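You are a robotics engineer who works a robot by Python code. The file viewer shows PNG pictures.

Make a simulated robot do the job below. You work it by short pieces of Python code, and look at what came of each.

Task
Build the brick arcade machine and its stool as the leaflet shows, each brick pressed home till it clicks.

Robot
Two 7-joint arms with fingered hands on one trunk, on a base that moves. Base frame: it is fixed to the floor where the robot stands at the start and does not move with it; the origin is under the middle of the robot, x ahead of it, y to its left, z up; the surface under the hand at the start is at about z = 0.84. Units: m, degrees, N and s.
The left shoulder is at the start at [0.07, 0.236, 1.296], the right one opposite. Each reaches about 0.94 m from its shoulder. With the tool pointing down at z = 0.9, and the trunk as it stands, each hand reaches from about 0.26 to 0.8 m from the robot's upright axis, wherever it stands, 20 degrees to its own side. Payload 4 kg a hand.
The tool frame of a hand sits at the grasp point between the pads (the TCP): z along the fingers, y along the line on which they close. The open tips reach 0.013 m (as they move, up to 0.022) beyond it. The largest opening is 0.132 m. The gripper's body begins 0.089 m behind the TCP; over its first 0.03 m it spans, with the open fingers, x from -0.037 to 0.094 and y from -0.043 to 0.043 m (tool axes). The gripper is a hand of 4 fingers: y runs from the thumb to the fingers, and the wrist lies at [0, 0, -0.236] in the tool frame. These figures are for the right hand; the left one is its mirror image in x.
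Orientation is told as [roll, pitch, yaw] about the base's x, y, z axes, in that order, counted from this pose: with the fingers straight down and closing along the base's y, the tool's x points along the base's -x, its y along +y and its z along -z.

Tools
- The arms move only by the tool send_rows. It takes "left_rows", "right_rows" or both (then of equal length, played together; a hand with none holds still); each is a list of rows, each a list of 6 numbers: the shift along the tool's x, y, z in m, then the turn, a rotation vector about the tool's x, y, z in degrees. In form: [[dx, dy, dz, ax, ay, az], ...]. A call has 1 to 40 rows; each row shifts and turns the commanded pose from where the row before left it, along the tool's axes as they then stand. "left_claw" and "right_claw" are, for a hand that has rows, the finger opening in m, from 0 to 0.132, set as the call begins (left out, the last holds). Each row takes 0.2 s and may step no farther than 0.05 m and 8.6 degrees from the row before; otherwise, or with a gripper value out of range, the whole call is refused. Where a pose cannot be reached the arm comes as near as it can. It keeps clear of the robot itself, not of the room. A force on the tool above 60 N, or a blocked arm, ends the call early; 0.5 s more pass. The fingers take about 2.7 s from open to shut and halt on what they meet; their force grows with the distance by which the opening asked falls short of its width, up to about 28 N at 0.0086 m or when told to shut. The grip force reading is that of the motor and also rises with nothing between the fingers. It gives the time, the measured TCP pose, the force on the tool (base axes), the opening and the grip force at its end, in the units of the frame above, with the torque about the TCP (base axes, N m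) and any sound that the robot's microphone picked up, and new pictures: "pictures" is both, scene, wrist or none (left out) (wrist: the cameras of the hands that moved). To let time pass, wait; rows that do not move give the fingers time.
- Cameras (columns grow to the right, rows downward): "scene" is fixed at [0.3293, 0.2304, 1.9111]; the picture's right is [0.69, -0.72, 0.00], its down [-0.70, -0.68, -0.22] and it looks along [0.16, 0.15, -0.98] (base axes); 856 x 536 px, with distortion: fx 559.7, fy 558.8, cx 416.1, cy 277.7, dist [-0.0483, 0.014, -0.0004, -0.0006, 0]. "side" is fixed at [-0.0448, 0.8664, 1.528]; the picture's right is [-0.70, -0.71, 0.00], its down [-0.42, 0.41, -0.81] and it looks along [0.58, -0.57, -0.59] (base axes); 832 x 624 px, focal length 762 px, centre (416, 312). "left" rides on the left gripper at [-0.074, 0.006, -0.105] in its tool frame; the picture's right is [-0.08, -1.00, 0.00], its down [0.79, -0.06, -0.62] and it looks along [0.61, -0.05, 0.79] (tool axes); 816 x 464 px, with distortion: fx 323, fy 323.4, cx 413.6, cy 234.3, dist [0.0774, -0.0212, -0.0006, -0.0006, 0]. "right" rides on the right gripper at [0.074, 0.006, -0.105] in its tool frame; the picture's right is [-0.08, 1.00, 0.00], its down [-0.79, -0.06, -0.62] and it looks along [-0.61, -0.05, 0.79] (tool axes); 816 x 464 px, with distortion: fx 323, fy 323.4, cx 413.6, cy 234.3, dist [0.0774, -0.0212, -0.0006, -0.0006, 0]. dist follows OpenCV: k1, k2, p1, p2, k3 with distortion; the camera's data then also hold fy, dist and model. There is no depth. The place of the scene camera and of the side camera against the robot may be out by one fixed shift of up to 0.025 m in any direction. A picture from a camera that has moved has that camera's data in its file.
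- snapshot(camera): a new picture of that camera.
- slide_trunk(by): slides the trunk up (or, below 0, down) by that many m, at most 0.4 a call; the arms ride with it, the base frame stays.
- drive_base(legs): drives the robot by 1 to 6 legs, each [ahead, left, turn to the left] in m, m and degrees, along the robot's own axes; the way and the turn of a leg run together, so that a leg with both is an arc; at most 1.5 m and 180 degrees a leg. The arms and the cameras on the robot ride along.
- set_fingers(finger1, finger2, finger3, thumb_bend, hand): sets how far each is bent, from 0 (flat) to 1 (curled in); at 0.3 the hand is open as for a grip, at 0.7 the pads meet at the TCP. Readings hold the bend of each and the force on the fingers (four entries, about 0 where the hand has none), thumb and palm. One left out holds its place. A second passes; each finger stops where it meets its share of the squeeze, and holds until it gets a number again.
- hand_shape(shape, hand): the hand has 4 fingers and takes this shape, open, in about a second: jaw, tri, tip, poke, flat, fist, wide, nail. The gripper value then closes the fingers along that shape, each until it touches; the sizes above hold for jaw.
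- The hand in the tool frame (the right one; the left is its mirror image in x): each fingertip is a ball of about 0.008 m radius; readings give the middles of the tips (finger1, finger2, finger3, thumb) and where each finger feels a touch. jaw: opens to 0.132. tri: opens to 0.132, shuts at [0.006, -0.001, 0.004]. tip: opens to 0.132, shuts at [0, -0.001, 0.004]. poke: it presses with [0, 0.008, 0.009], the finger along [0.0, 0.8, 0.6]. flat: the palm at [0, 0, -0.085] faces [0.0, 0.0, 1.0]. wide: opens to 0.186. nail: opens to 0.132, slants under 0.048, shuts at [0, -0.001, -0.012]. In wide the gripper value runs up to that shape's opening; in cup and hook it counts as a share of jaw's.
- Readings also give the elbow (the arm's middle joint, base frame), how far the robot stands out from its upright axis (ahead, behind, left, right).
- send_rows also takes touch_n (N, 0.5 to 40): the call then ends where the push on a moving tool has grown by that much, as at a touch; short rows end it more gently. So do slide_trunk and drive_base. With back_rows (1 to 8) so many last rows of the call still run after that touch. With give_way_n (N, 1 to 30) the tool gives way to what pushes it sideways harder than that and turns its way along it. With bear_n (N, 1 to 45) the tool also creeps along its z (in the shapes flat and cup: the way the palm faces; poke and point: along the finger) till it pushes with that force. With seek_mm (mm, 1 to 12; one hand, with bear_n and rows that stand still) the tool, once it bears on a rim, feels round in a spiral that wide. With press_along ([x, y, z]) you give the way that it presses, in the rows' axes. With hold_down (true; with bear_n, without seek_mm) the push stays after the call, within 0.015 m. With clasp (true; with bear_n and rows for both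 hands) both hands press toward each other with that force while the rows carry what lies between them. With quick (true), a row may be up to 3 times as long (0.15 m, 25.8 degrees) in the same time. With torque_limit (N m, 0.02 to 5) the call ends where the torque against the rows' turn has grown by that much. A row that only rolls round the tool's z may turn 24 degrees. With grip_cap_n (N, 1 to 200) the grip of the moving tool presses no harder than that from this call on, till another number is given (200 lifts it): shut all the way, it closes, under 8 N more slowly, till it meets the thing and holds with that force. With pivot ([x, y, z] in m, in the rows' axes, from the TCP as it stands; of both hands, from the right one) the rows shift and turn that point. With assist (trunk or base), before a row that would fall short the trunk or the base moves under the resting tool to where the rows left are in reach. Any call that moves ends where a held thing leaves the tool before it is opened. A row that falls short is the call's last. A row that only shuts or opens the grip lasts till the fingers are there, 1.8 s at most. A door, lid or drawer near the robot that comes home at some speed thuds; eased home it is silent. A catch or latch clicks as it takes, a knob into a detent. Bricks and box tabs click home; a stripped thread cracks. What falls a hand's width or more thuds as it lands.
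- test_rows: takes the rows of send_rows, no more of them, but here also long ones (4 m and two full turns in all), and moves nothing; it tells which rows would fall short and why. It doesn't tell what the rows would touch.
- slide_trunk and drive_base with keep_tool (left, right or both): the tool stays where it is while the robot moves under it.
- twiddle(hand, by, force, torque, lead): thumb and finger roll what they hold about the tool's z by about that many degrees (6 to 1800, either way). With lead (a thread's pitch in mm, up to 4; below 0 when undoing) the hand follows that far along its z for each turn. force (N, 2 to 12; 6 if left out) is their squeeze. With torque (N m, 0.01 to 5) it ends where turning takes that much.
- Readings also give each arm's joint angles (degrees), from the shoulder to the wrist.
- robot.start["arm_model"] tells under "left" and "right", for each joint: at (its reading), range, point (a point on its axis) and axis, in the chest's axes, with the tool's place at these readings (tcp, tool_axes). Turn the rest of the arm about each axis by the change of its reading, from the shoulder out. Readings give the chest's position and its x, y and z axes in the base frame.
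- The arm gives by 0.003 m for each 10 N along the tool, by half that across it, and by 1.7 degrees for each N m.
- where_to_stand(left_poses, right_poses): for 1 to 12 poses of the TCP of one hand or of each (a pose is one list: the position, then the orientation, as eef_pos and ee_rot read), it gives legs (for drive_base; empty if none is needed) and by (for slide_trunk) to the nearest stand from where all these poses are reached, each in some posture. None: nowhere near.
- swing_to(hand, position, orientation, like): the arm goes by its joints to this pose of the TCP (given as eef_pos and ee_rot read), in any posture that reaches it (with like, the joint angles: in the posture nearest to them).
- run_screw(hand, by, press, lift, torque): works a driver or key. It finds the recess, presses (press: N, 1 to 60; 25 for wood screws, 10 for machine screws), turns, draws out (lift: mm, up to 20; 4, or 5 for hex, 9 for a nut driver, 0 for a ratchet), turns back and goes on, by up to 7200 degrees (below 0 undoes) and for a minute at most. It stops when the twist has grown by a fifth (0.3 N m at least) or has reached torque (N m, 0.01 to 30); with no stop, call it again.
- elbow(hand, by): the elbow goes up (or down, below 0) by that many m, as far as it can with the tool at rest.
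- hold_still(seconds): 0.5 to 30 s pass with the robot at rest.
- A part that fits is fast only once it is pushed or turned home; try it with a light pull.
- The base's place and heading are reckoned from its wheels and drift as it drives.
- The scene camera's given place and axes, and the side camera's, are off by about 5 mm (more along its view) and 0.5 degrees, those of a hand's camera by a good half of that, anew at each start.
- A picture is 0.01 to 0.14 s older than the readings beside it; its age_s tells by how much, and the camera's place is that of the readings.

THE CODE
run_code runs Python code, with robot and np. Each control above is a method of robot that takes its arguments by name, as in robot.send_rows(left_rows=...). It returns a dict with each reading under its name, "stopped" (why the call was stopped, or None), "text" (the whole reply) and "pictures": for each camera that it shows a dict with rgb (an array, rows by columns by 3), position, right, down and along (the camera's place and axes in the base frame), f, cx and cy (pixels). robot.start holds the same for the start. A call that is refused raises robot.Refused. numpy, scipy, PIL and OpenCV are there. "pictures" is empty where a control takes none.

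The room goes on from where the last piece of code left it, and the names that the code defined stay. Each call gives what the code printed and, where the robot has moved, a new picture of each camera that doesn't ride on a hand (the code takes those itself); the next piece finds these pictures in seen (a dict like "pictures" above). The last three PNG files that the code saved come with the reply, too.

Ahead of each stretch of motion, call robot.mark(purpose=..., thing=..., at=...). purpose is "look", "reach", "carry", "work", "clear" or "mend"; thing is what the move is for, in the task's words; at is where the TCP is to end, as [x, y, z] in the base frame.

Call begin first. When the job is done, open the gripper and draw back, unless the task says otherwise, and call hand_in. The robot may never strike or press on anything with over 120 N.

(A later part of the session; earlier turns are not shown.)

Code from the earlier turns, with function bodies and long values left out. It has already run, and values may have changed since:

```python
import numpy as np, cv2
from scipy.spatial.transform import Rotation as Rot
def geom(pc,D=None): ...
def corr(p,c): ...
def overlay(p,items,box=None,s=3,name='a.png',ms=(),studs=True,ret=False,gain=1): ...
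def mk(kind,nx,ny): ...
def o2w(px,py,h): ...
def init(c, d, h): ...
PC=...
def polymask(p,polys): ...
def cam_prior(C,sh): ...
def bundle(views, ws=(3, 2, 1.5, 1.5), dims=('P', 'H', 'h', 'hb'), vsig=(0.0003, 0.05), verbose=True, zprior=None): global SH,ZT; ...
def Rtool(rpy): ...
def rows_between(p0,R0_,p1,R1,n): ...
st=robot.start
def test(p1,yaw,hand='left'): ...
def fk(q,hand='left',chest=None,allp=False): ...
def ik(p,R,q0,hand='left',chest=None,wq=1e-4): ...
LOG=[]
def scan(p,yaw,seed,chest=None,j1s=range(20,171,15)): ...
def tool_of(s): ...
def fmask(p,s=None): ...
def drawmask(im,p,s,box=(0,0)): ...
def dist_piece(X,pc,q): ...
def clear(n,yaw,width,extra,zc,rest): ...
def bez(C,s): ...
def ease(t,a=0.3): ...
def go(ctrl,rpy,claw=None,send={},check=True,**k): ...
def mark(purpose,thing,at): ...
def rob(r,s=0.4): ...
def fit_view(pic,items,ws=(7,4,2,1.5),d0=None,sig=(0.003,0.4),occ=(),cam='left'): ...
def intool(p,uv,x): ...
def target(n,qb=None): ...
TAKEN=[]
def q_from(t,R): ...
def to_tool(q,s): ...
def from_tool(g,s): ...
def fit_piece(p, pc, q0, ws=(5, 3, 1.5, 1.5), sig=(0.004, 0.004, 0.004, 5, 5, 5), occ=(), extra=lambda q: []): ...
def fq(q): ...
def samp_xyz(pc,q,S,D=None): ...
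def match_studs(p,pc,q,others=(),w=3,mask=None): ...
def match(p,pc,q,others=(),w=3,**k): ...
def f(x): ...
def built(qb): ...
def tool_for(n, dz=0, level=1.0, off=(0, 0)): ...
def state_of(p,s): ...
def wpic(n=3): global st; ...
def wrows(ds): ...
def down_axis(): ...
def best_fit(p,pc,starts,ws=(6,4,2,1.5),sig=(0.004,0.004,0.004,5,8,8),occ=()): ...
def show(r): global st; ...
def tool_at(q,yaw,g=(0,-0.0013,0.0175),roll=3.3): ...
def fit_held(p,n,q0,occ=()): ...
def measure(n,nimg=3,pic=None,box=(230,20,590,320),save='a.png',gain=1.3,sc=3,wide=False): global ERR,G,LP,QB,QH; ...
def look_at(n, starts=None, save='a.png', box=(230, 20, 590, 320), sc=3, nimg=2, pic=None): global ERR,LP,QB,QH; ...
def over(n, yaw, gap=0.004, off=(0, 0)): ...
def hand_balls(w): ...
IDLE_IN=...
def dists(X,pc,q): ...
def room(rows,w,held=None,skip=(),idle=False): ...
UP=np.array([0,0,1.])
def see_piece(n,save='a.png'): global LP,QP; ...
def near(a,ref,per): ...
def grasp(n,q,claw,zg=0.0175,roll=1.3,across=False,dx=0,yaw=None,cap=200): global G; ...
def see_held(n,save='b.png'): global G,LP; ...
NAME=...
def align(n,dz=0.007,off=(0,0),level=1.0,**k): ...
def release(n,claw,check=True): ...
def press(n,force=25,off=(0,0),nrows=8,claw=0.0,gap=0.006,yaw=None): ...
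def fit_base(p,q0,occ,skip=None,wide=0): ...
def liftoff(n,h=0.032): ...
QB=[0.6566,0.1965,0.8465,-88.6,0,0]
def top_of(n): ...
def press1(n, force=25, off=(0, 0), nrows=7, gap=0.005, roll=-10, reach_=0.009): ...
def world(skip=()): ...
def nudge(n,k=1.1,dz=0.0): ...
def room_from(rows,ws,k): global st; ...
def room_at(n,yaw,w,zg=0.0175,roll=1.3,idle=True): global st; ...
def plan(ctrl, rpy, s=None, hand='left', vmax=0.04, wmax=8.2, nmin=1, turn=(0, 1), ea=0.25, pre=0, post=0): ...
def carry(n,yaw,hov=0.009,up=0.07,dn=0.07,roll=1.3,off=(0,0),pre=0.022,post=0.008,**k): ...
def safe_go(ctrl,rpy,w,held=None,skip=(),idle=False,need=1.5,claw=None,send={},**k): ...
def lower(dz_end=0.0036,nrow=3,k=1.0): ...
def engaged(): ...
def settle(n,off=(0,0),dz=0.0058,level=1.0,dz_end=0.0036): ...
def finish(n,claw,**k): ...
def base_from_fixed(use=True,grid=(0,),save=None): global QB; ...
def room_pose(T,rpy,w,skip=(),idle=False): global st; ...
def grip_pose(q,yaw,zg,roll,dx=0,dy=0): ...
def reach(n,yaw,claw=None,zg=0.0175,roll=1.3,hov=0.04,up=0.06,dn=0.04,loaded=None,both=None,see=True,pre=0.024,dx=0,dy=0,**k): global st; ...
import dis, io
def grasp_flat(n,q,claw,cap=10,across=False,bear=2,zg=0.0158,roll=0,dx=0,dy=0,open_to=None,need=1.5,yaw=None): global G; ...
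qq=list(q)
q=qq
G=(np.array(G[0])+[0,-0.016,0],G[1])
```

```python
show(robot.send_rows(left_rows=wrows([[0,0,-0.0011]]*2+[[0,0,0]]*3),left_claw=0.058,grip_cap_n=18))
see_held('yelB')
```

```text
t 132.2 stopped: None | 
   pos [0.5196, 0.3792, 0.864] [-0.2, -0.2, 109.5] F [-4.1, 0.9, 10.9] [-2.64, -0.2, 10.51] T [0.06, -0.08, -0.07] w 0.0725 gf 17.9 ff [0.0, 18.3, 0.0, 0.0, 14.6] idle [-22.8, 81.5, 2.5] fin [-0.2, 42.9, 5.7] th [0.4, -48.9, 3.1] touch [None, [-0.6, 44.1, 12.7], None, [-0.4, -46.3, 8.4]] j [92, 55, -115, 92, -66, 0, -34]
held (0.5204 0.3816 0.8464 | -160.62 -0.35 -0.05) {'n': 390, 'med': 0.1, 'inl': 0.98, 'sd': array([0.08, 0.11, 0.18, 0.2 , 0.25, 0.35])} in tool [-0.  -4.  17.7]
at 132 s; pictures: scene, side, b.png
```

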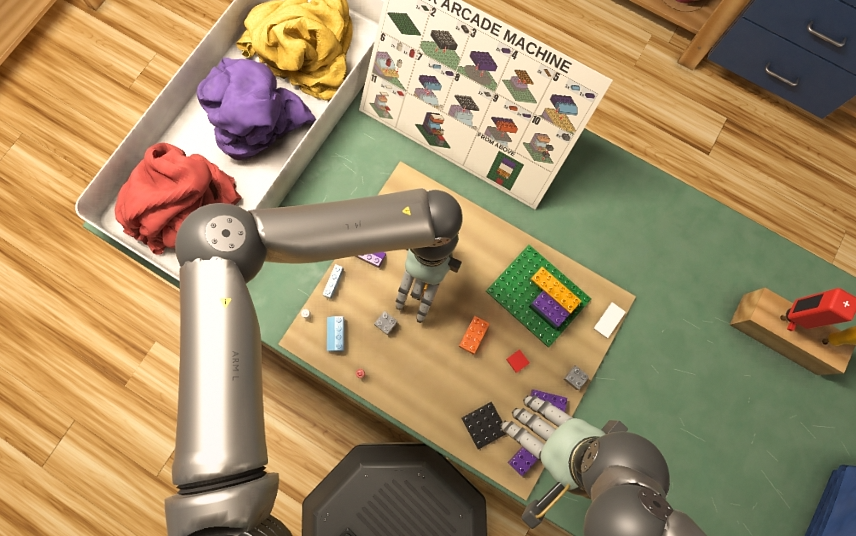

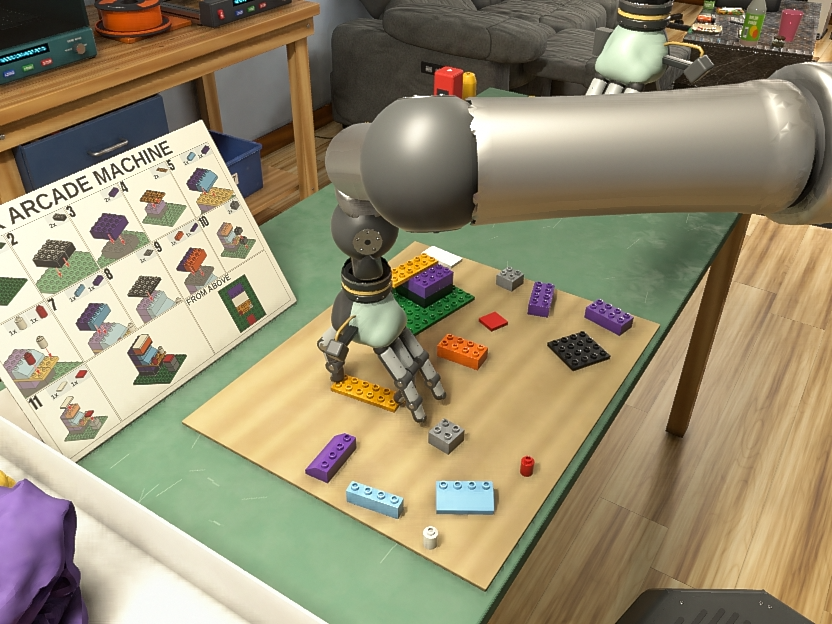

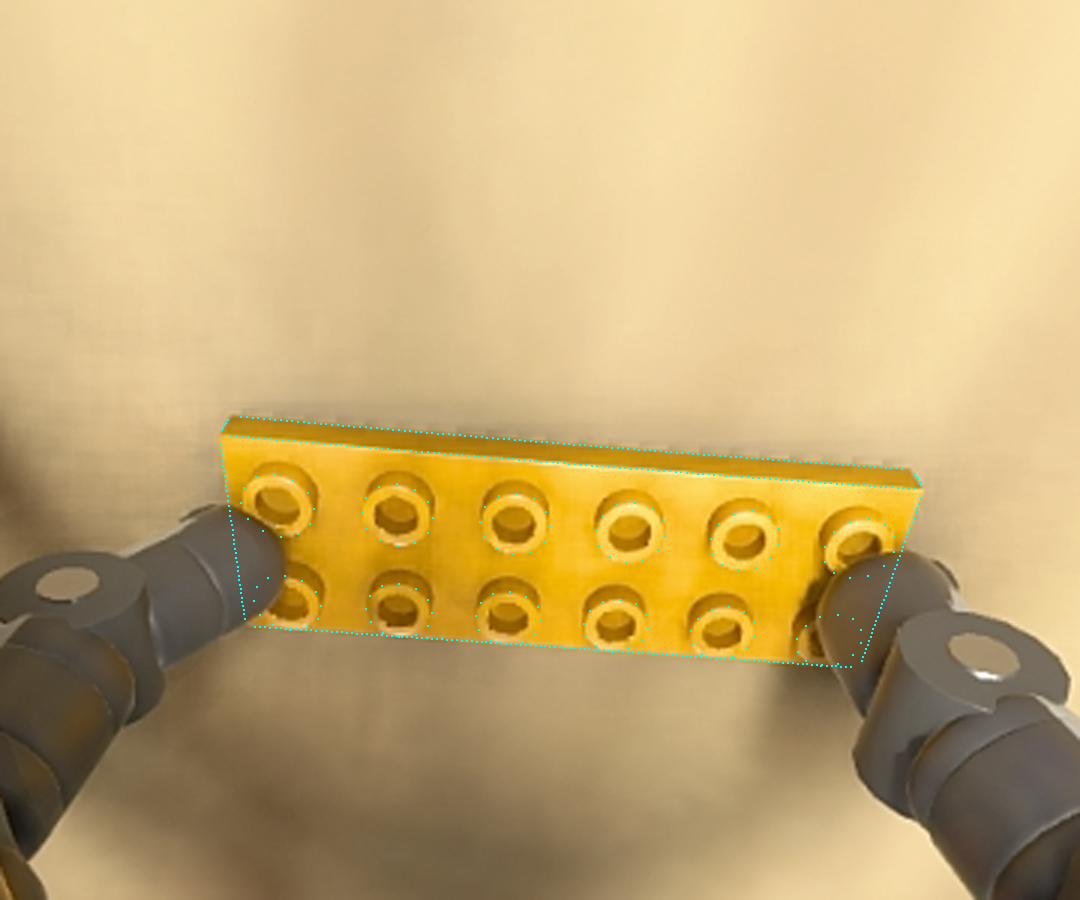

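```python
mark('mend',NAME['yelB'],np.array(st['left_eef_pos'])-UP*0.004)
show(robot.send_rows(left_rows=wrows([[0,0,0]]*2+[[0,0,-0.0006]]*2),left_claw=0.104))
see_held('yelB',None)
if G[0][2]>0.0148:
    show(robot.send_rows(left_rows=wrows([[0,0,-(G[0][2]-0.014)]]))); see_held('yelB',None)
show(robot.send_rows(left_rows=[[0]*6]*8,left_claw=0.058,grip_cap_n=18))
see_held('yelB')
```

```text
t 134.8 stopped: None | 
   pos [0.5194, 0.379, 0.8588] [-0.1, -0.2, 109.6] F [0.3, 1.0, 2.9]  T [0.04, -0.03, 0.01] w 0.1038 gf 0.1 ff [0.1, 0.0, 0.0, 0.1, 0.0] idle [-23.5, 102.3, -12.7] fin [0.1, 61.6, 4.8] th [0.5, -61.3, 3.9] touch  j [91, 55, -115, 92, -66, -1, -34]
held (0.5232 0.3815 0.8464 | -160.66 -0.34 -0.18) {'n': 458, 'med': 0.1, 'inl': 1.0, 'sd': array([0.05, 0.09, 0.12, 0.14, 0.23, 0.22])} in tool [-0.3 -5.5 12.8]
t 136.9 stopped: None | 
   pos [0.5185, 0.3771, 0.8609] [0.1, -0.2, 109.6] F [-3.4, -1.8, 8.0] [-1.35, -0.34, 5.3] T [-0.03, 0.1, -0.03] w 0.0736 gf 12.4 ff [0.0, 13.5, 0.0, 0.0, 7.2] idle [-23.4, 89.1, -2.5] fin [-0.3, 43.9, 5.3] th [-0.2, -47.7, 3.1] touch [None, [0.1, 44.9, 11.5], None, [0.4, -46.2, 6.0]] j [91, 55, -115, 92, -66, 0, -34]
held (0.5205 0.3798 0.8468 | -160.52 -0.39 -0.26) {'n': 384, 'med': 0.1, 'inl': 0.98, 'sd': array([0.08, 0.12, 0.18, 0.2 , 0.25, 0.34])} in tool [-0.2 -2.9 14.7]
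at 137 s; pictures: scene, side, b.png
```

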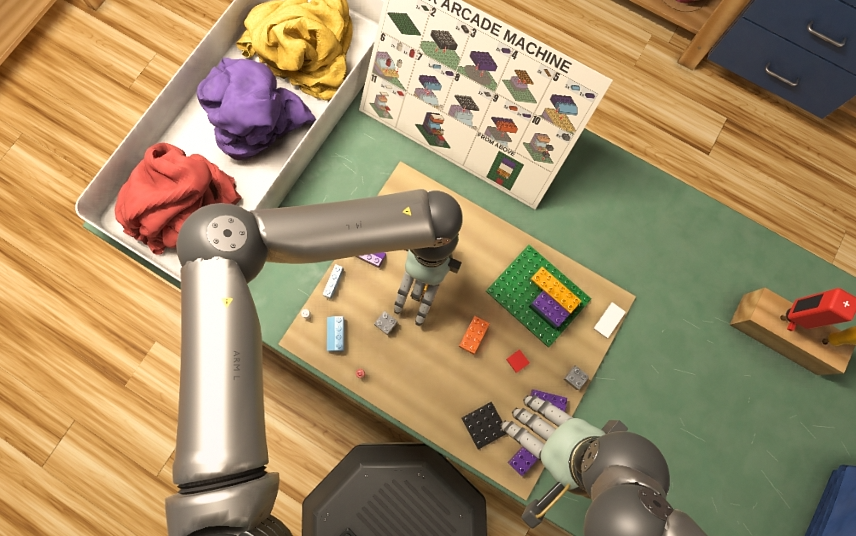

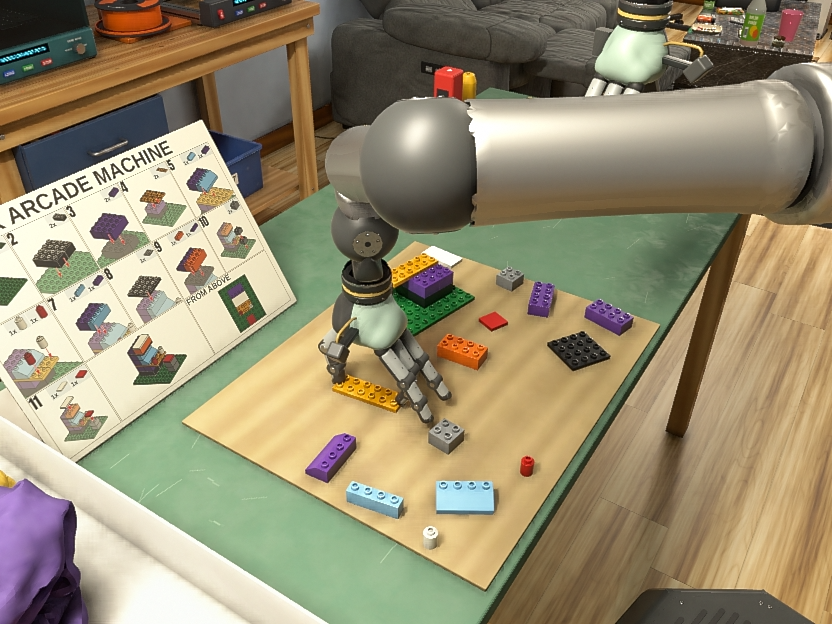

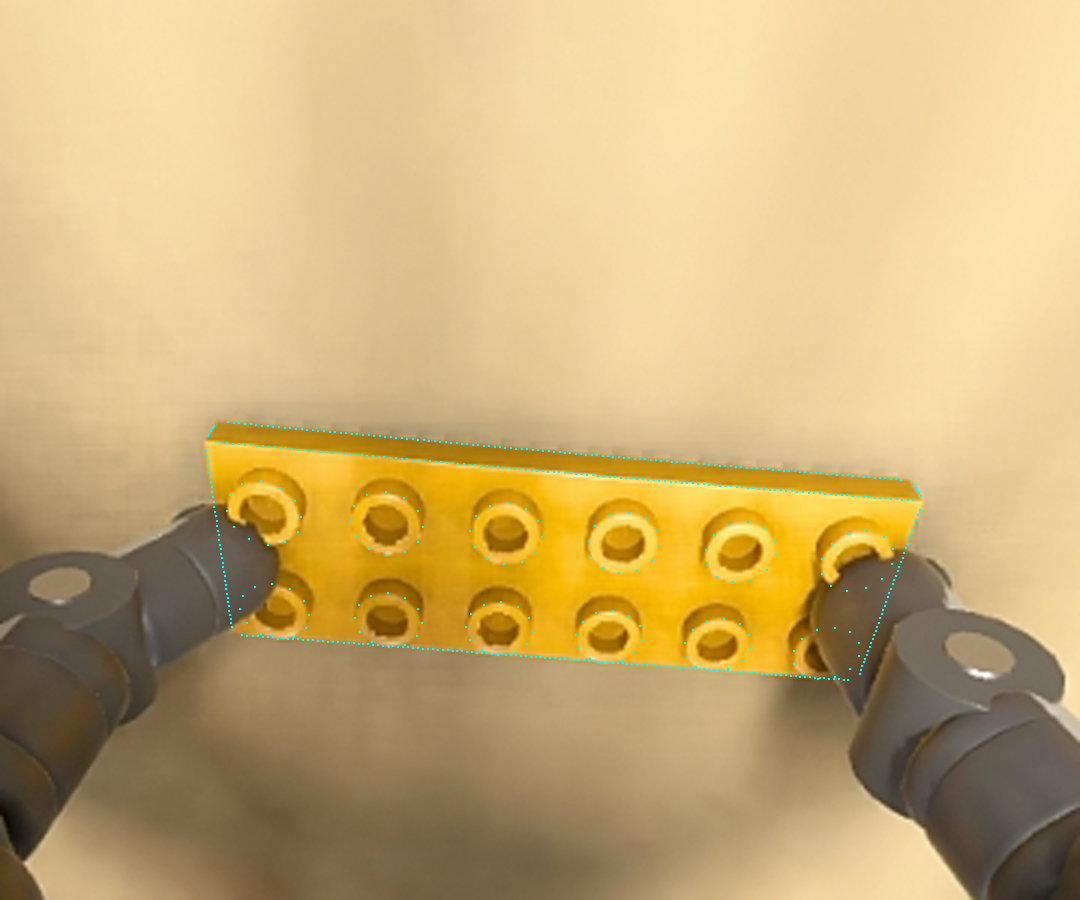

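```python
t=target('yelB',QB); mark('carry',NAME['yelB'],np.array(t[:3])+UP*0.019)
show(robot.send_rows(left_rows=wrows([[0,0,0]]+[[0,0,0.001],[0,0,0.002],[0,0,0.003],[0,0,0.005],[0,0,0.006]])))
see_held('yelB')
print(t)
for yw in (180.8,0.8):
    R=Rtool([-0.7,0,yw]); T=np.array(t[:3])+UP*0.0036-R@G[0]
    print(yw,np.round(T,4),room_pose(T,[-0.7,0,yw],0.075,idle=True),room_pose(T,[-0.7,0,yw],0.114), robot.test_rows(left_rows=plan([np.array(st['left_eef_pos'])+UP*0.05,T+UP*0.05,T],[-0.7,0,yw]))['text'][:200])
```

```text
t 138.6 stopped: None | 
   pos [0.5183, 0.3795, 0.8755] [-0.1, -0.2, 109.5] F [0.5, 0.2, -0.1]  T [-0.01, 0.0, 0.0] w 0.0727 gf 17.9 ff [0.1, 15.6, 0.0, 0.0, 16.6] idle [-23.7, 78.9, 3.2] fin [-0.2, 40.9, 4.3] th [0.0, -48.2, 3.5] touch [None, [0.7, 41.9, 14.0], None, [-0.9, -50.6, 11.1]] j [93, 56, -114, 93, -68, 0, -33]
held (0.5247 0.3834 0.8576 | -160.61 -0.63 0.57) {'n': 382, 'med': 0.1, 'inl': 0.99, 'sd': array([0.08, 0.12, 0.18, 0.2 , 0.25, 0.35])} in tool [-0.1 -6.3 16.6]
[np.float64(0.6180477418725031), np.float64(0.17957178791457867), np.float64(0.8919999999999999), np.float64(-89.17922517341393), 0, 0]
180.8 [0.6183 0.173  0.9121] [(2.8, 'purB', 'ball0'), (7.7, 'yelA', 'ball3')] [(11.7, 'yelA', 'ball3'), (17.3, 'purB', 'ball0')] every row is in reach
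left fingertips at the last pose, as now bent (base frame): [[0.596, 0.092, 0.909], [0.618, 0.131, 0.908], [0.642, 0.087, 0.911], [0.618, 0.219, 0.91]]
0.8 [0.6178 0.1861 0.9121] [(3.1, 'purB', 'ball3'), (8.0, 'yelA', 'ball3')] [(8.2, 'purB', 'ball3'), (11.9, 'yelA', 'ball3')] every row is in reach
left fingertips at the last pose, as now bent (base frame): [[0.64, 0.264, 0.909], [0.617, 0.226, 0.907], [0.594, 0.269, 0.911], [0.618, 0.137, 0.91]]
at 139 s; pictures: scene, side, b.png
```

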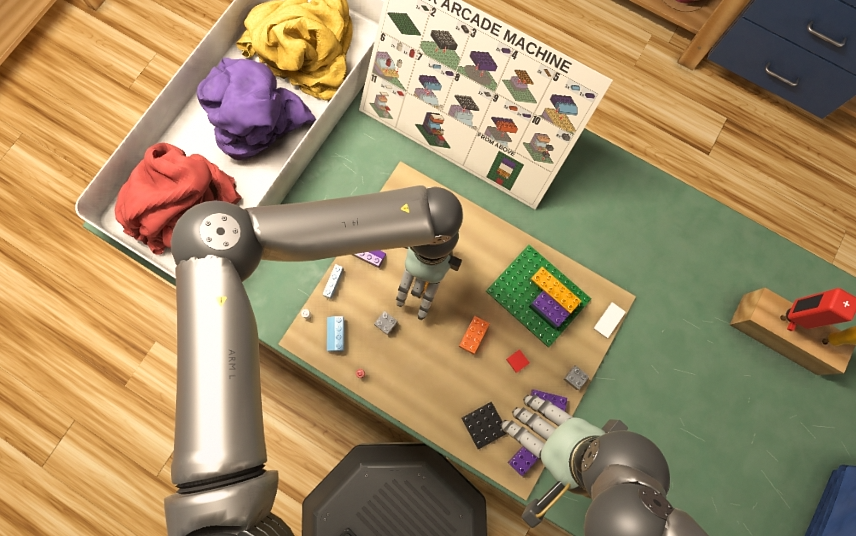

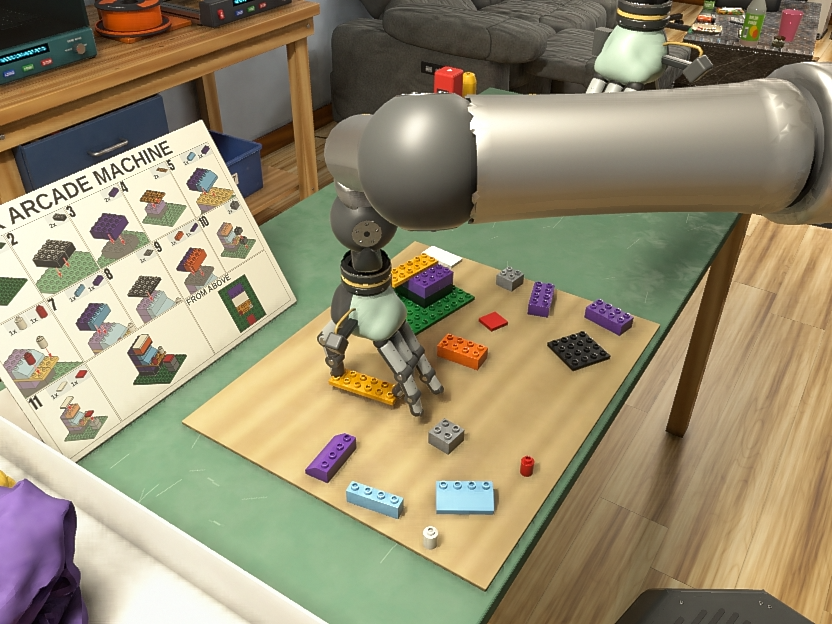

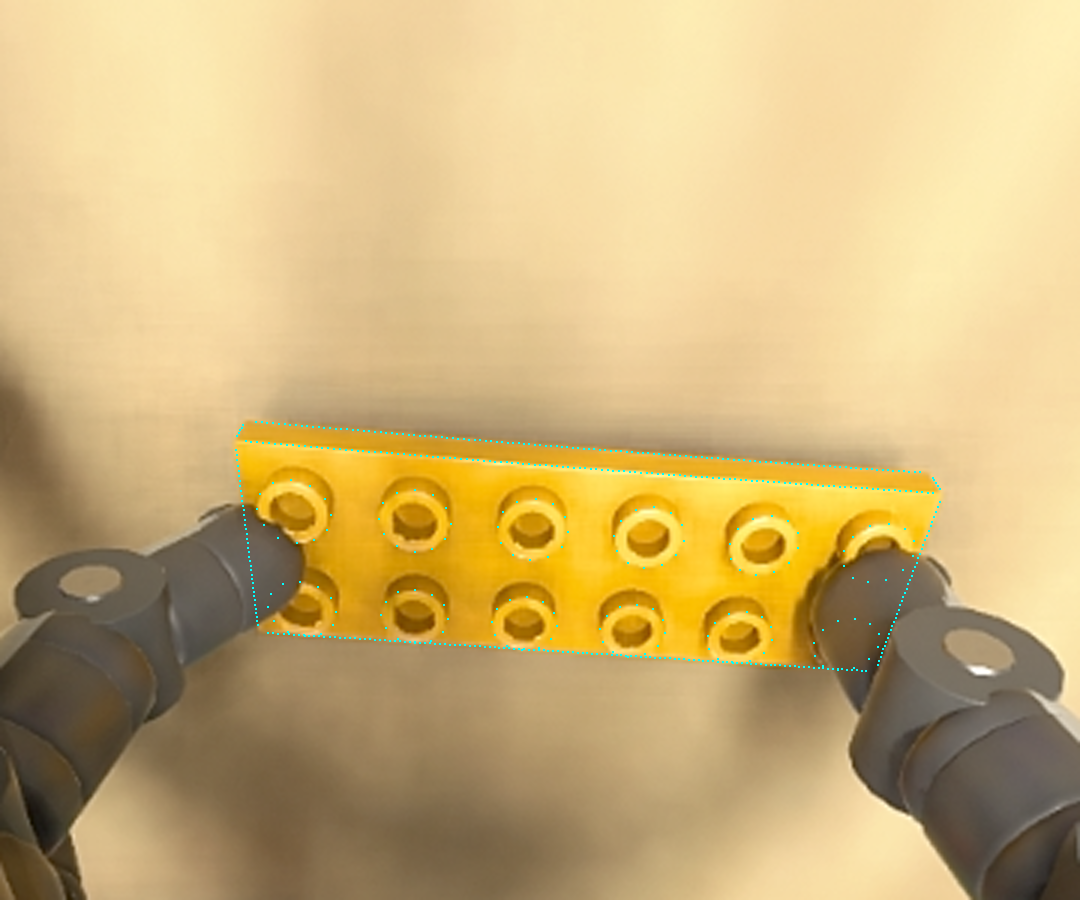

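```python
a=tool_for('yelB',0.005,1.0,(0,0)); b=tool_for('yelB',0.005,1.0,(-0.003,0)); print(a,b)
carry('yelB',180.8,hov=0.010,roll=float(a[1][0]),off=(-0.003,0),pre=0.01)
```

```text
(array([0.6185, 0.173 , 0.9135]), array([ -0.8849,  -0.5544, 181.0961])) (array([0.6155, 0.173 , 0.9135]), array([ -0.8849,  -0.5544, 181.0961]))
room [(0.0, 'yelA', 'row16.8', 'ball25'), (5.7, 'purA', 'row16.8', 'ball26')]
Traceback (most recent call last):
  File "code78", line 2, in <module>
    carry('yelB',180.8,hov=0.010,roll=float(a[1][0]),off=(-0.003,0),pre=0.01)
    ~~~~~^^^^^^^^^^^^^^^^^^^^^^^^^^^^^^^^^^^^^^^^^^^^^^^^^^^^^^^^^^^^^^^^^^^^
RuntimeError: too close
at 139 s; pictures: none, as the robot has not moved
```

```python
carry('yelB',181.0,hov=0.010,roll=float(a[1][0]),off=(-0.005,0),pre=0.01)
```

```text
room [(0.0, 'yelA', 'row16.8', 'ball25'), (5.7, 'purA', 'row16.8', 'ball26')]
Traceback (most recent call last):
  File "code79", line 1, in <module>
    carry('yelB',181.0,hov=0.010,roll=float(a[1][0]),off=(-0.005,0),pre=0.01)
    ~~~~~^^^^^^^^^^^^^^^^^^^^^^^^^^^^^^^^^^^^^^^^^^^^^^^^^^^^^^^^^^^^^^^^^^^^
RuntimeError: too close
at 139 s; pictures: none, as the robot has not moved
```

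```python
hb=hand_balls(0.075); print(type(hb), len(hb[0]) if isinstance(hb,tuple) else len(hb))
print(hb)
s=io.StringIO(); dis.dis(carry,file=s); 
import re
L=[l for l in s.getvalue().split('\n') if re.search(r'LOAD_|STORE_|BINARY_OP|CALL|BUILD',l)]
print(' '.join((re.search(r'\((.*)\)\s*$',l).group(1) if '(' in l else l.split()[-2] if l.split()[-1].isdigit() else l.split()[-1]) + ('=' if 'STORE' in l else '') for l in L))
```

```text
<class 'list'> 14
[((0, 0.0455, 0.005), 0.0085), ((0, np.float64(0.05198275862068965), np.float64(-0.014879310344827586)), 0.011), ((0, np.float64(0.05343103448275862), -0.045), 0.013), ((0, -0.047, 0.004), 0.0095), ((0, np.float64(-0.04917241379310345), -0.019), 0.013), ((0, np.float64(-0.05451724137931035), -0.047), 0.016), ((-0.023, 0.102, -0.012), 0.0085), ((-0.023, 0.088, -0.028), 0.011), ((-0.023, 0.06, -0.06), 0.013), ((0.023, 0.102, -0.012), 0.0085), ((0.023, 0.088, -0.028), 0.011), ((0.023, 0.06, -0.06), 0.013), ((-0.08, 0.006, -0.112), 0.022), ((0, 0, -0.11), 0.04)]
target + NULL n QB CALL t= from_tool + NULL G st CALL qh= st 'left_ee_rot' 2 y0, y0= 360 y0 -60 * += y0= PC n 'nx' PC n 'ny' 90 PC n 'kind' 'slope' 360 180 per= PC n 'kind' 'round' near + NULL y0, t 3 + qh 3 - yaw, per CALL yaw yw= abs + NULL yw, yaw - CALL 15 LOAD_ASSERTION_ERROR yw CALL roll 0 yw BUILD_LIST rpy= np array + NULL|self t None 3 CALL Rtool + NULL rpy CALL G 0 @ - T= mark + NULL 'carry' NAME n T UP 0.0034 * + CALL np array + NULL|self st 'left_eef_pos' CALL p0= T UP hov * + np r_ off 0 BUILD_TUPLE + p1= k setdefault + NULL|self 'turn' (0.12, 0.88) CALL k setdefault + NULL|self 'need' 1.5 CALL k setdefault + NULL|self 'ea' 0.3 CALL safe_go + NULL p0 UP up * + p1 UP dn * + p1 BUILD_LIST rpy st 'left_gripper_width' 0.004 + BUILD_TUPLE n True pre, post ('held',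 'idle', 'pre', 'post') BUILD_CONST_KEY_MAP k CALL_FUNCTION_EX measure + NULL n CALL
at 139 s; pictures: none, as the robot has not moved
```

```python
t=target('yelB',QB); rpy=[-0.88,0,181.0]; T=np.array(t[:3])-Rtool(rpy)@G[0]; p0=np.array(st['left_eef_pos']); p1=T+UP*0.010+np.r_[(-0.005,0),0]
rows=plan([p0+UP*0.07,p1+UP*0.07,p1],rpy,pre=0.01,post=0.008,turn=(0.12,0.88),ea=0.3)
Tt,R=tool_of(st)
for i,r_ in enumerate(rows):
    Tt=Tt+R@np.array(r_[:3]); R=R@Rot.from_rotvec(np.radians(r_[3:])).as_matrix()
    c=Tt+R@G[0]; Rp=R@G[1]
    print(i,np.round(c-t[:3],4),np.round(np.degrees(np.arctan2(Rp[1,0],Rp[0,0])),1))
print(target('yelA',QB),geom(PC['yelB']))
s=io.StringIO(); dis.dis(room,file=s,depth=0)
L=[l for l in s.getvalue().split('\n') if re.search(r'LOAD_|STORE_|BINARY_OP|CALL|BUILD',l)]
print(' '.join((re.search(r'\((.*)\)\s*$',l).group(1) if '(' in l else l.split()[-2] if l.split()[-1].isdigit() else l.split()[-1]) + ('=' if 'STORE' in l else '') for l in L))
```

```text
0 [-0.0934  0.2038 -0.0321] -160.6
1 [-0.0934  0.2038 -0.025 ] -160.6
2 [-0.0923  0.2015 -0.0136] -160.6
3 [-0.0884  0.1928 -0.0004] -159.5
4 [-0.0817  0.1781  0.0124] -152.5
5 [-0.0733  0.1594  0.0234] -144.7
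6 [-0.0646  0.1396  0.0319] -136.8
7 [-0.0556  0.1192  0.0386] -128.9
8 [-0.0466  0.0982  0.0435] -121.0
9 [-0.0376  0.0769  0.0467] -113.1
10 [-0.0285  0.0553  0.0479] -105.2
11 [-0.0194  0.0337  0.0462] -97.3
12 [-0.0118  0.0152  0.0405] -90.4
13 [-0.0066  0.0035  0.0304] -89.3
14 [-0.005   0.      0.0194] -89.3
15 [-0.005   0.      0.0124] -89.3
16 [-0.005  0.     0.01 ] -89.3
[np.float64(0.6500444585363632), np.float64(0.18003017937682234), np.float64(0.8919999999999999), np.float64(-89.17922517341393), 0, 0] (array([[-0.0477, -0.0157,  0.    ],
       [-0.0477,  0.0157,  0.    ],
       [-0.0477,  0.0157,  0.0059],
       [-0.0477, -0.0157,  0.0059],
       [ 0.0477, -0.0157,  0.    ],
       [ 0.0477,  0.0157,  0.    ],
       [ 0.0477,  0.0157,  0.0059],
       [ 0.0477, -0.0157,  0.0059]]), [[3, 2, 1, 0], [4, 5, 6, 7], [0, 1, 5, 4], [1, 2, 6, 5], [2, 3, 7, 6], [3, 0, 4, 7]], array([[-0.04 , -0.008],
       [-0.04 ,  0.008],
       [-0.024, -0.008],
       [-0.024,  0.008],
       [-0.008, -0.008],
       [-0.008,  0.008],
       [ 0.008, -0.008],
       [ 0.008,  0.008],
       [ 0.024, -0.008],
       [ 0.024,  0.008],
       [ 0.04 , -0.008],
       [ 0.04 ,  0.008]]), np.float64(0.005936188931700198))
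tool_of + NULL st CALL T, R= hand_balls + NULL w CALL idle IDLE_IN BUILD_LIST + B= held geom + NULL PC held CALL 0 V, V= None None BUILD_SLICE 0 BUILD_TUPLE max + NULL|self CALL V None None BUILD_SLICE 1 BUILD_TUPLE max + NULL|self CALL b, a= B np linspace + NULL|self a a 5 CALL x y BUILD_LIST x, b= 0 b BUILD_TUPLE y= G 0 G 1 np array + NULL|self x, y 0 BUILD_LIST CALL @ + 0 BUILD_TUPLE y= x= += B= np array + NULL|self B b BUILD_LIST b, b= 0 b= CALL C= np array + NULL|self B b BUILD_LIST b, b= 1 b= CALL rad= BUILD_LIST X= rows r_= range + NULL 4 CALL k= T, R np array + NULL|self r_ None 3 CALL @ 4 / + T, R= Rot from_rotvec + NULL|self np radians + NULL|self r_ 3 None CALL 4 / CALL as_matrix + NULL|self CALL @ R, X= append + NULL|self C, R T @ T + CALL np array + NULL|self X CALL X= BUILD_LIST out= world + NULL skip CALL n= pc= q= dists + NULL X reshape + NULL|self -1 3 CALL pc q CALL reshape + NULL|self X shape None 2 CALL rad - d= np unravel_index + NULL|self d argmin + NULL|self CALL d shape CALL i= out append + NULL|self round + NULL d min + NULL|self CALL 1000.0 * 1 CALL n 'row%.1f' i 0 4 / % 'ball%d' i 1 % BUILD_TUPLE CALL sorted + NULL out CALL None 3 y= x= b= b=
at 139 s; pictures: none, as the robot has not moved
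```

```python
print(len(IDLE_IN)); print(room(rows,0.077,held='yelB',idle=True)[:3])
ta=target('yelA',QB)
X=np.array([[0.6287,0.18,0.902],[0.6287,0.204,0.902],[0.62,0.204,0.902],[0.633,0.18,0.902]]); print(dists(X,PC['yelA'],ta))
print(G, TAKEN, [w[0] for w in world()])
```

```text
6
[(np.float64(0.0), 'yelA', 'row16.8', 'ball25'), (np.float64(5.7), 'purA', 'row16.8', 'ball26'), (np.float64(5.7), 'purB', 'row16.8', 'ball29')]
[0.0056 0.0053 0.014  0.0013]
(array([-0.0001, -0.0063,  0.0166]), array([[-0.0048,  0.9999, -0.0097],
       [ 0.9999,  0.0047, -0.0154],
       [-0.0154, -0.0097, -0.9998]])) ['blackB', 'blackA', 'purB', 'purA', 'yelA', 'yelB'] ['purC', 'purD', 'bslope', 'pslope', 'blue', 'bplate', 'orange', 'greyA', 'greyB', 'wtile', 'rtile', 'red', 'white', 'base', 'blackB', 'blackA', 'purB', 'purA', 'yelA']
at 139 s; pictures: none, as the robot has not moved
```

```python
def room(rows,w,held=None,skip=(),idle=False):
    T,R=tool_of(st); B=hand_balls(w)+(IDLE_IN if idle else [])
    if held:
        V=geom(PC[held])[0]; a,b=V[:,0].max(),V[:,1].max()
        B=B+[(G[0]+G[1]@np.array([x,y,0]),0) for x in np.linspace(-a,a,5) for y in (-b,0,b)]
    C=np.array([c for c,_ in B],float); rad=np.array([r_ for _,r_ in B]); X=[]
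    for r_ in rows:
        d=R@np.array(r_[:3]); rv=np.radians(r_[3:])
        for k in range(1,5):
            X.append(C@(R@Rot.from_rotvec(rv*k/4).as_matrix()).T+T+d*k/4)
        T=T+d; R=R@Rot.from_rotvec(rv).as_matrix()
    X=np.array(X); out=[]
    for n,pc,q_ in world(skip):
        d=dists(X.reshape(-1,3),pc,q_).reshape(X.shape[:2])-rad; i=np.unravel_index(d.argmin(),d.shape)
        out.append((round(d.min()*1e3,1),n,'row%.1f'%((i[0]+1)/4),'ball%d'%i[1]))
    return sorted(out)[:3]
carry('yelB',181.0,hov=0.010,roll=float(a[1][0]),off=(-0.004,0),pre=0.01)
```

```text
room [(4.5, 'yelA', 'row17.0', 'ball22'), (5.9, 'purA', 'row17.0', 'ball27')]
t 142.3 stopped: None | 
   pos [0.6137, 0.1711, 0.9196] [-0.8, 0.0, -179.3] F [0.0, -0.5, -0.5]  T [0.0, -0.01, 0.02] w 0.0731 gf 18.2 ff [0.0, 14.4, 0.0, 0.0, 16.8] idle [-23.7, 78.9, 3.2] fin [-0.2, 40.9, 4.3] th [0.0, -48.2, 3.5] touch [None, [0.8, 41.6, 13.9], None, [-1.3, -52.0, 11.7]] j [96, 22, -114, 75, -71, 10, 54]
   rows 17 err mm [-0.6 -1.9  1.1]
base (0.6332 0.1967 0.8474 | -89.34 -0.06 -0.00) n1084 med0.09 inl0.99 | held n374 med0.12 inl0.98 sd [0.13, 0.06, 0.19, 0.2, 0.34, 0.28]
>> held-target mm [-3.37 -1.83 11.68] yaw -0.21 tilt [-0.14 -0.2 ] | in tool mm [-0.2 -6.5 16.5]
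at 142 s; pictures: scene, side, a.png
```

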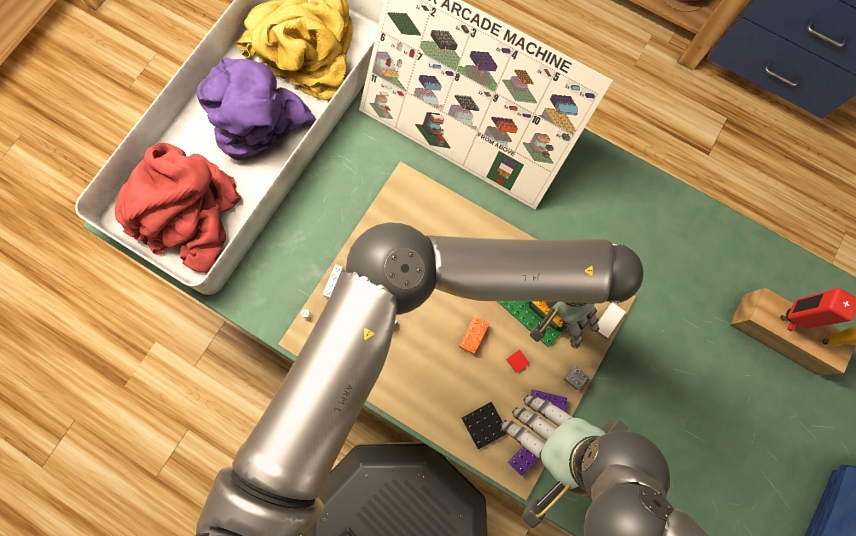

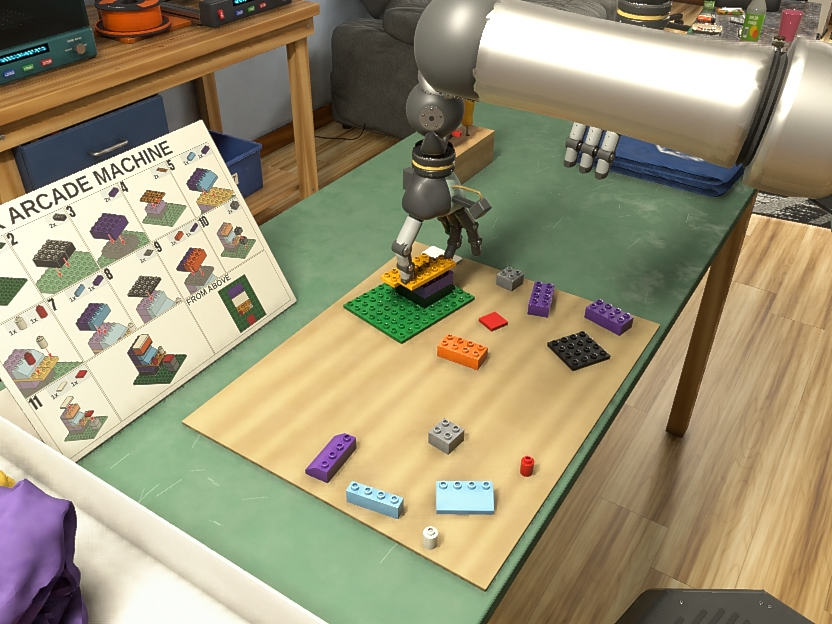

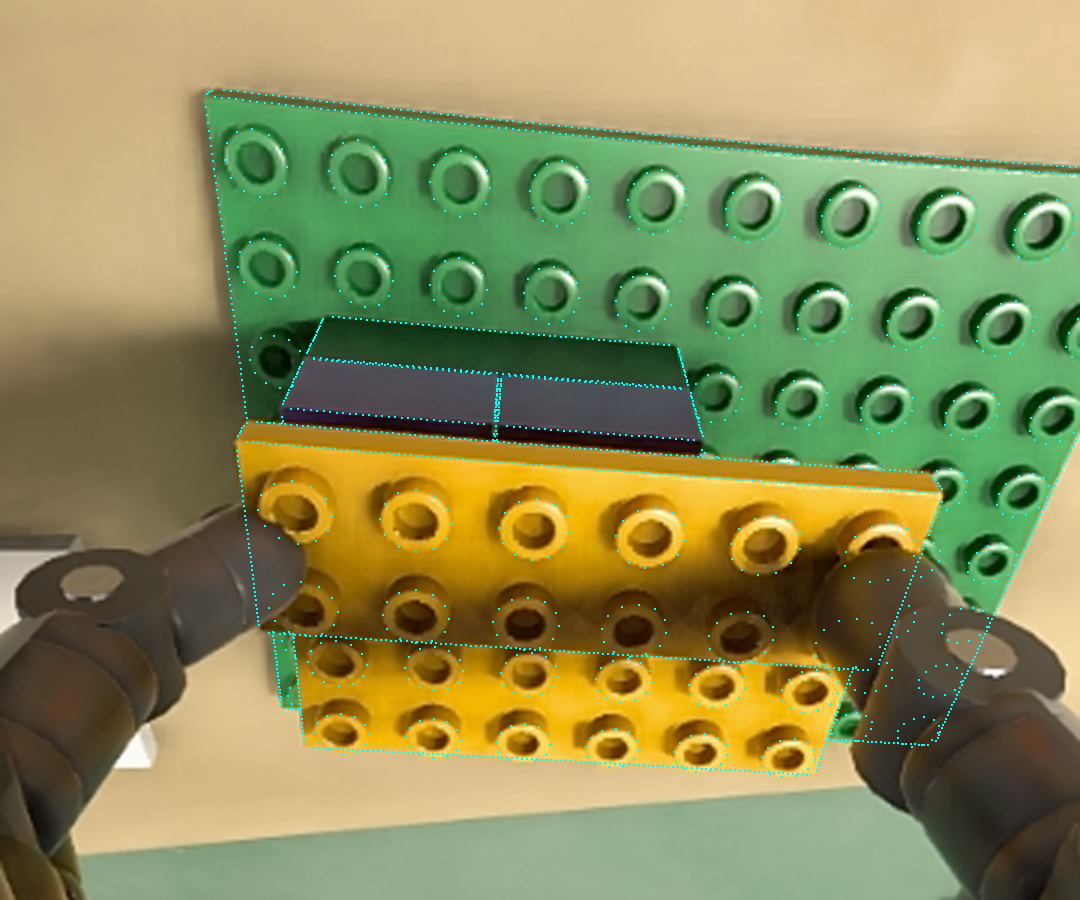

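```python
settle('yelB',off=(-0.0007,0))
```

```text
t 143.3 stopped: None | 
   pos [0.6164, 0.1734, 0.913] [-1.0, -0.3, -178.9] F [1.1, -0.2, -1.2]  T [-0.04, -0.01, 0.06] w 0.0731 gf 18.1 ff [0.0, 14.5, 0.1, 0.1, 16.8] idle [-23.7, 78.9, 3.2] fin [-0.2, 40.9, 4.3] th [0.0, -48.2, 3.5] touch [None, [0.9, 42.1, 13.8], None, [-0.8, -52.5, 12.1]] j [95, 22, -114, 73, -71, 10, 53]
   rows 3 err mm [-0.7 -0.4 -1.4]
base (0.6327 0.1969 0.8474 | -89.37 -0.01 -0.02) n1097 med0.09 inl0.99 | held n369 med0.11 inl1.00 sd [0.13, 0.06, 0.19, 0.2, 0.35, 0.29]
>> held-target mm [-1.6  -0.45  5.23] yaw 0.09 tilt [-0.05  0.16] | in tool mm [-0.2 -6.5 16.5]
t 144.4 stopped: None | 
   pos [0.619, 0.1741, 0.9123] [-1.0, -0.3, -178.9] F [-0.2, 0.3, -0.3]  T [0.03, 0.01, 0.0] w 0.0731 gf 18.5 ff [0.0, 14.3, 0.0, 0.1, 16.8] idle [-23.7, 78.9, 3.2] fin [-0.2, 40.9, 4.3] th [0.0, -48.2, 3.5] touch [None, [0.9, 42.3, 14.1], None, [-1.0, -52.4, 12.0]] j [95, 22, -114, 72, -71, 10, 53]
base (0.6331 0.1961 0.8472 | -89.12 0.02 -0.02) n1106 med0.10 inl0.98 | held n372 med0.11 inl0.98 sd [0.13, 0.06, 0.19, 0.2, 0.36, 0.31]
>> held-target mm [0.01 0.44 4.29] yaw -0.09 tilt [-0.09  0.13] | in tool mm [-0.3 -6.5 16.5]
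engaged False
at 144 s; pictures: scene, side, a.png
```

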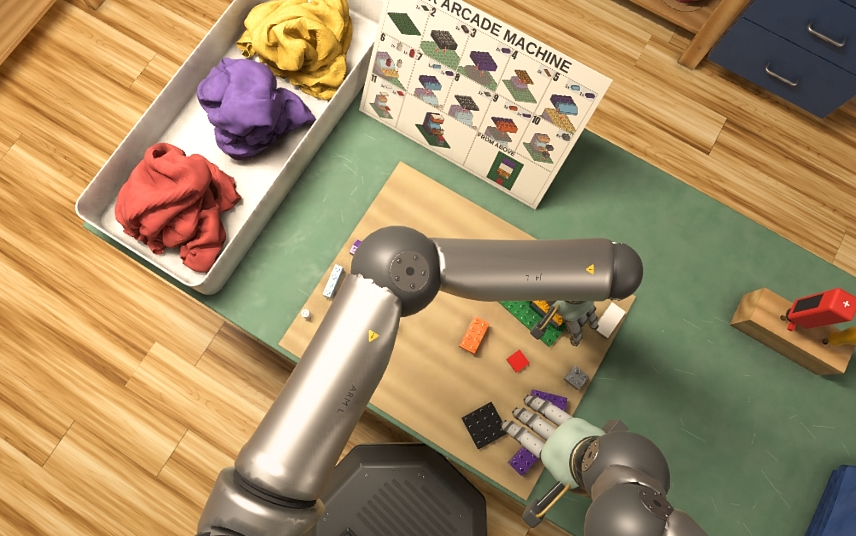

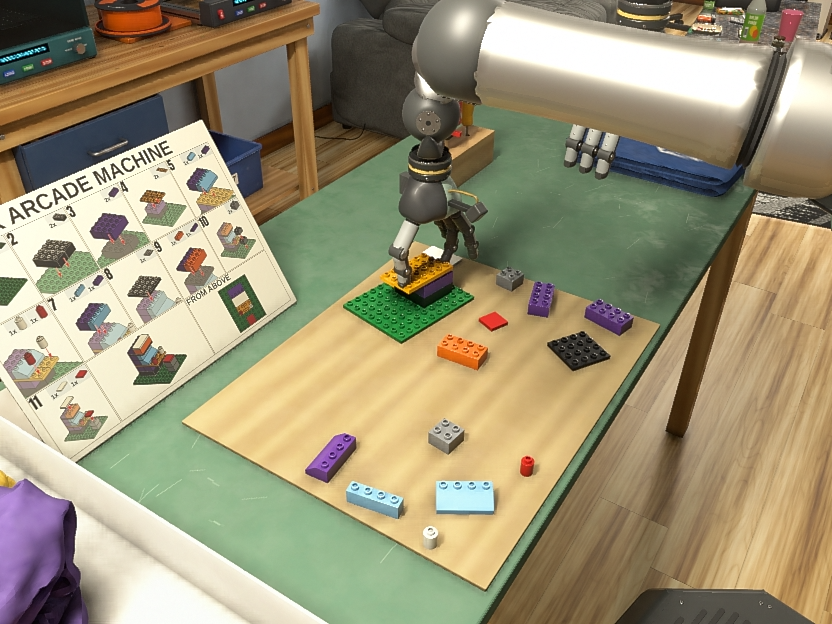

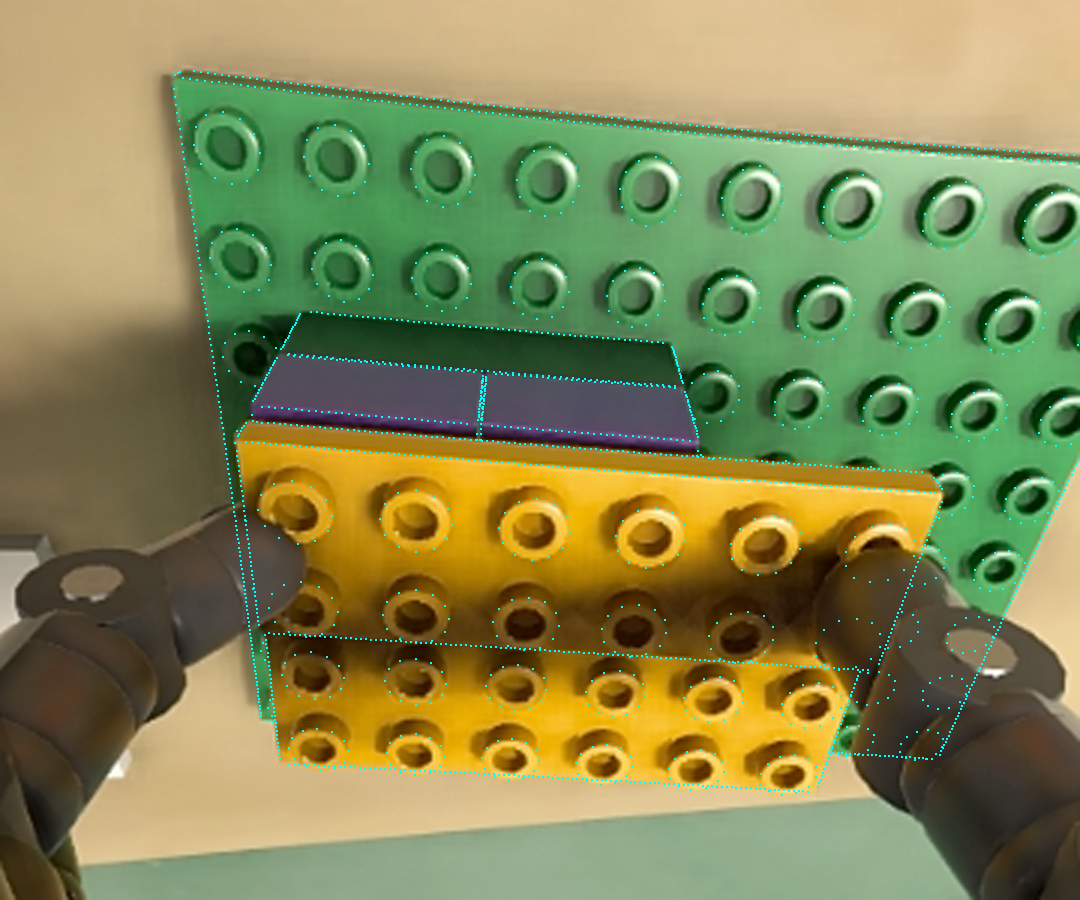

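```python
nudge('yelB',k=0.9,dz=-0.0011); print(engaged())
```

```text
t 145.5 stopped: None | 
   pos [0.6181, 0.172, 0.9123] [-0.9, -0.3, -179.0] F [0.2, -1.8, 2.4]  T [-0.04, 0.03, -0.01] w 0.0725 gf 18.1 ff [0.0, 14.7, 0.0, 0.0, 15.2] idle [-23.7, 78.9, 3.2] fin [0.4, 40.2, 6.0] th [0.0, -48.2, 3.5] touch [None, [0.2, 41.0, 14.3], None, [4.4, -53.1, 11.8]] j [96, 21, -115, 73, -70, 11, 54]
base (0.6333 0.1958 0.8462 | -89.16 -0.10 0.06) n1100 med0.10 inl0.98 | held n371 med0.10 inl0.99 sd [0.13, 0.06, 0.18, 0.2, 0.35, 0.3]
>> held-target mm [-0.3   0.    3.67] yaw -0.11 tilt [-0.29 -0.5 ] | in tool mm [-0.2 -7.  17.1]
True
at 146 s; pictures: scene, side
```

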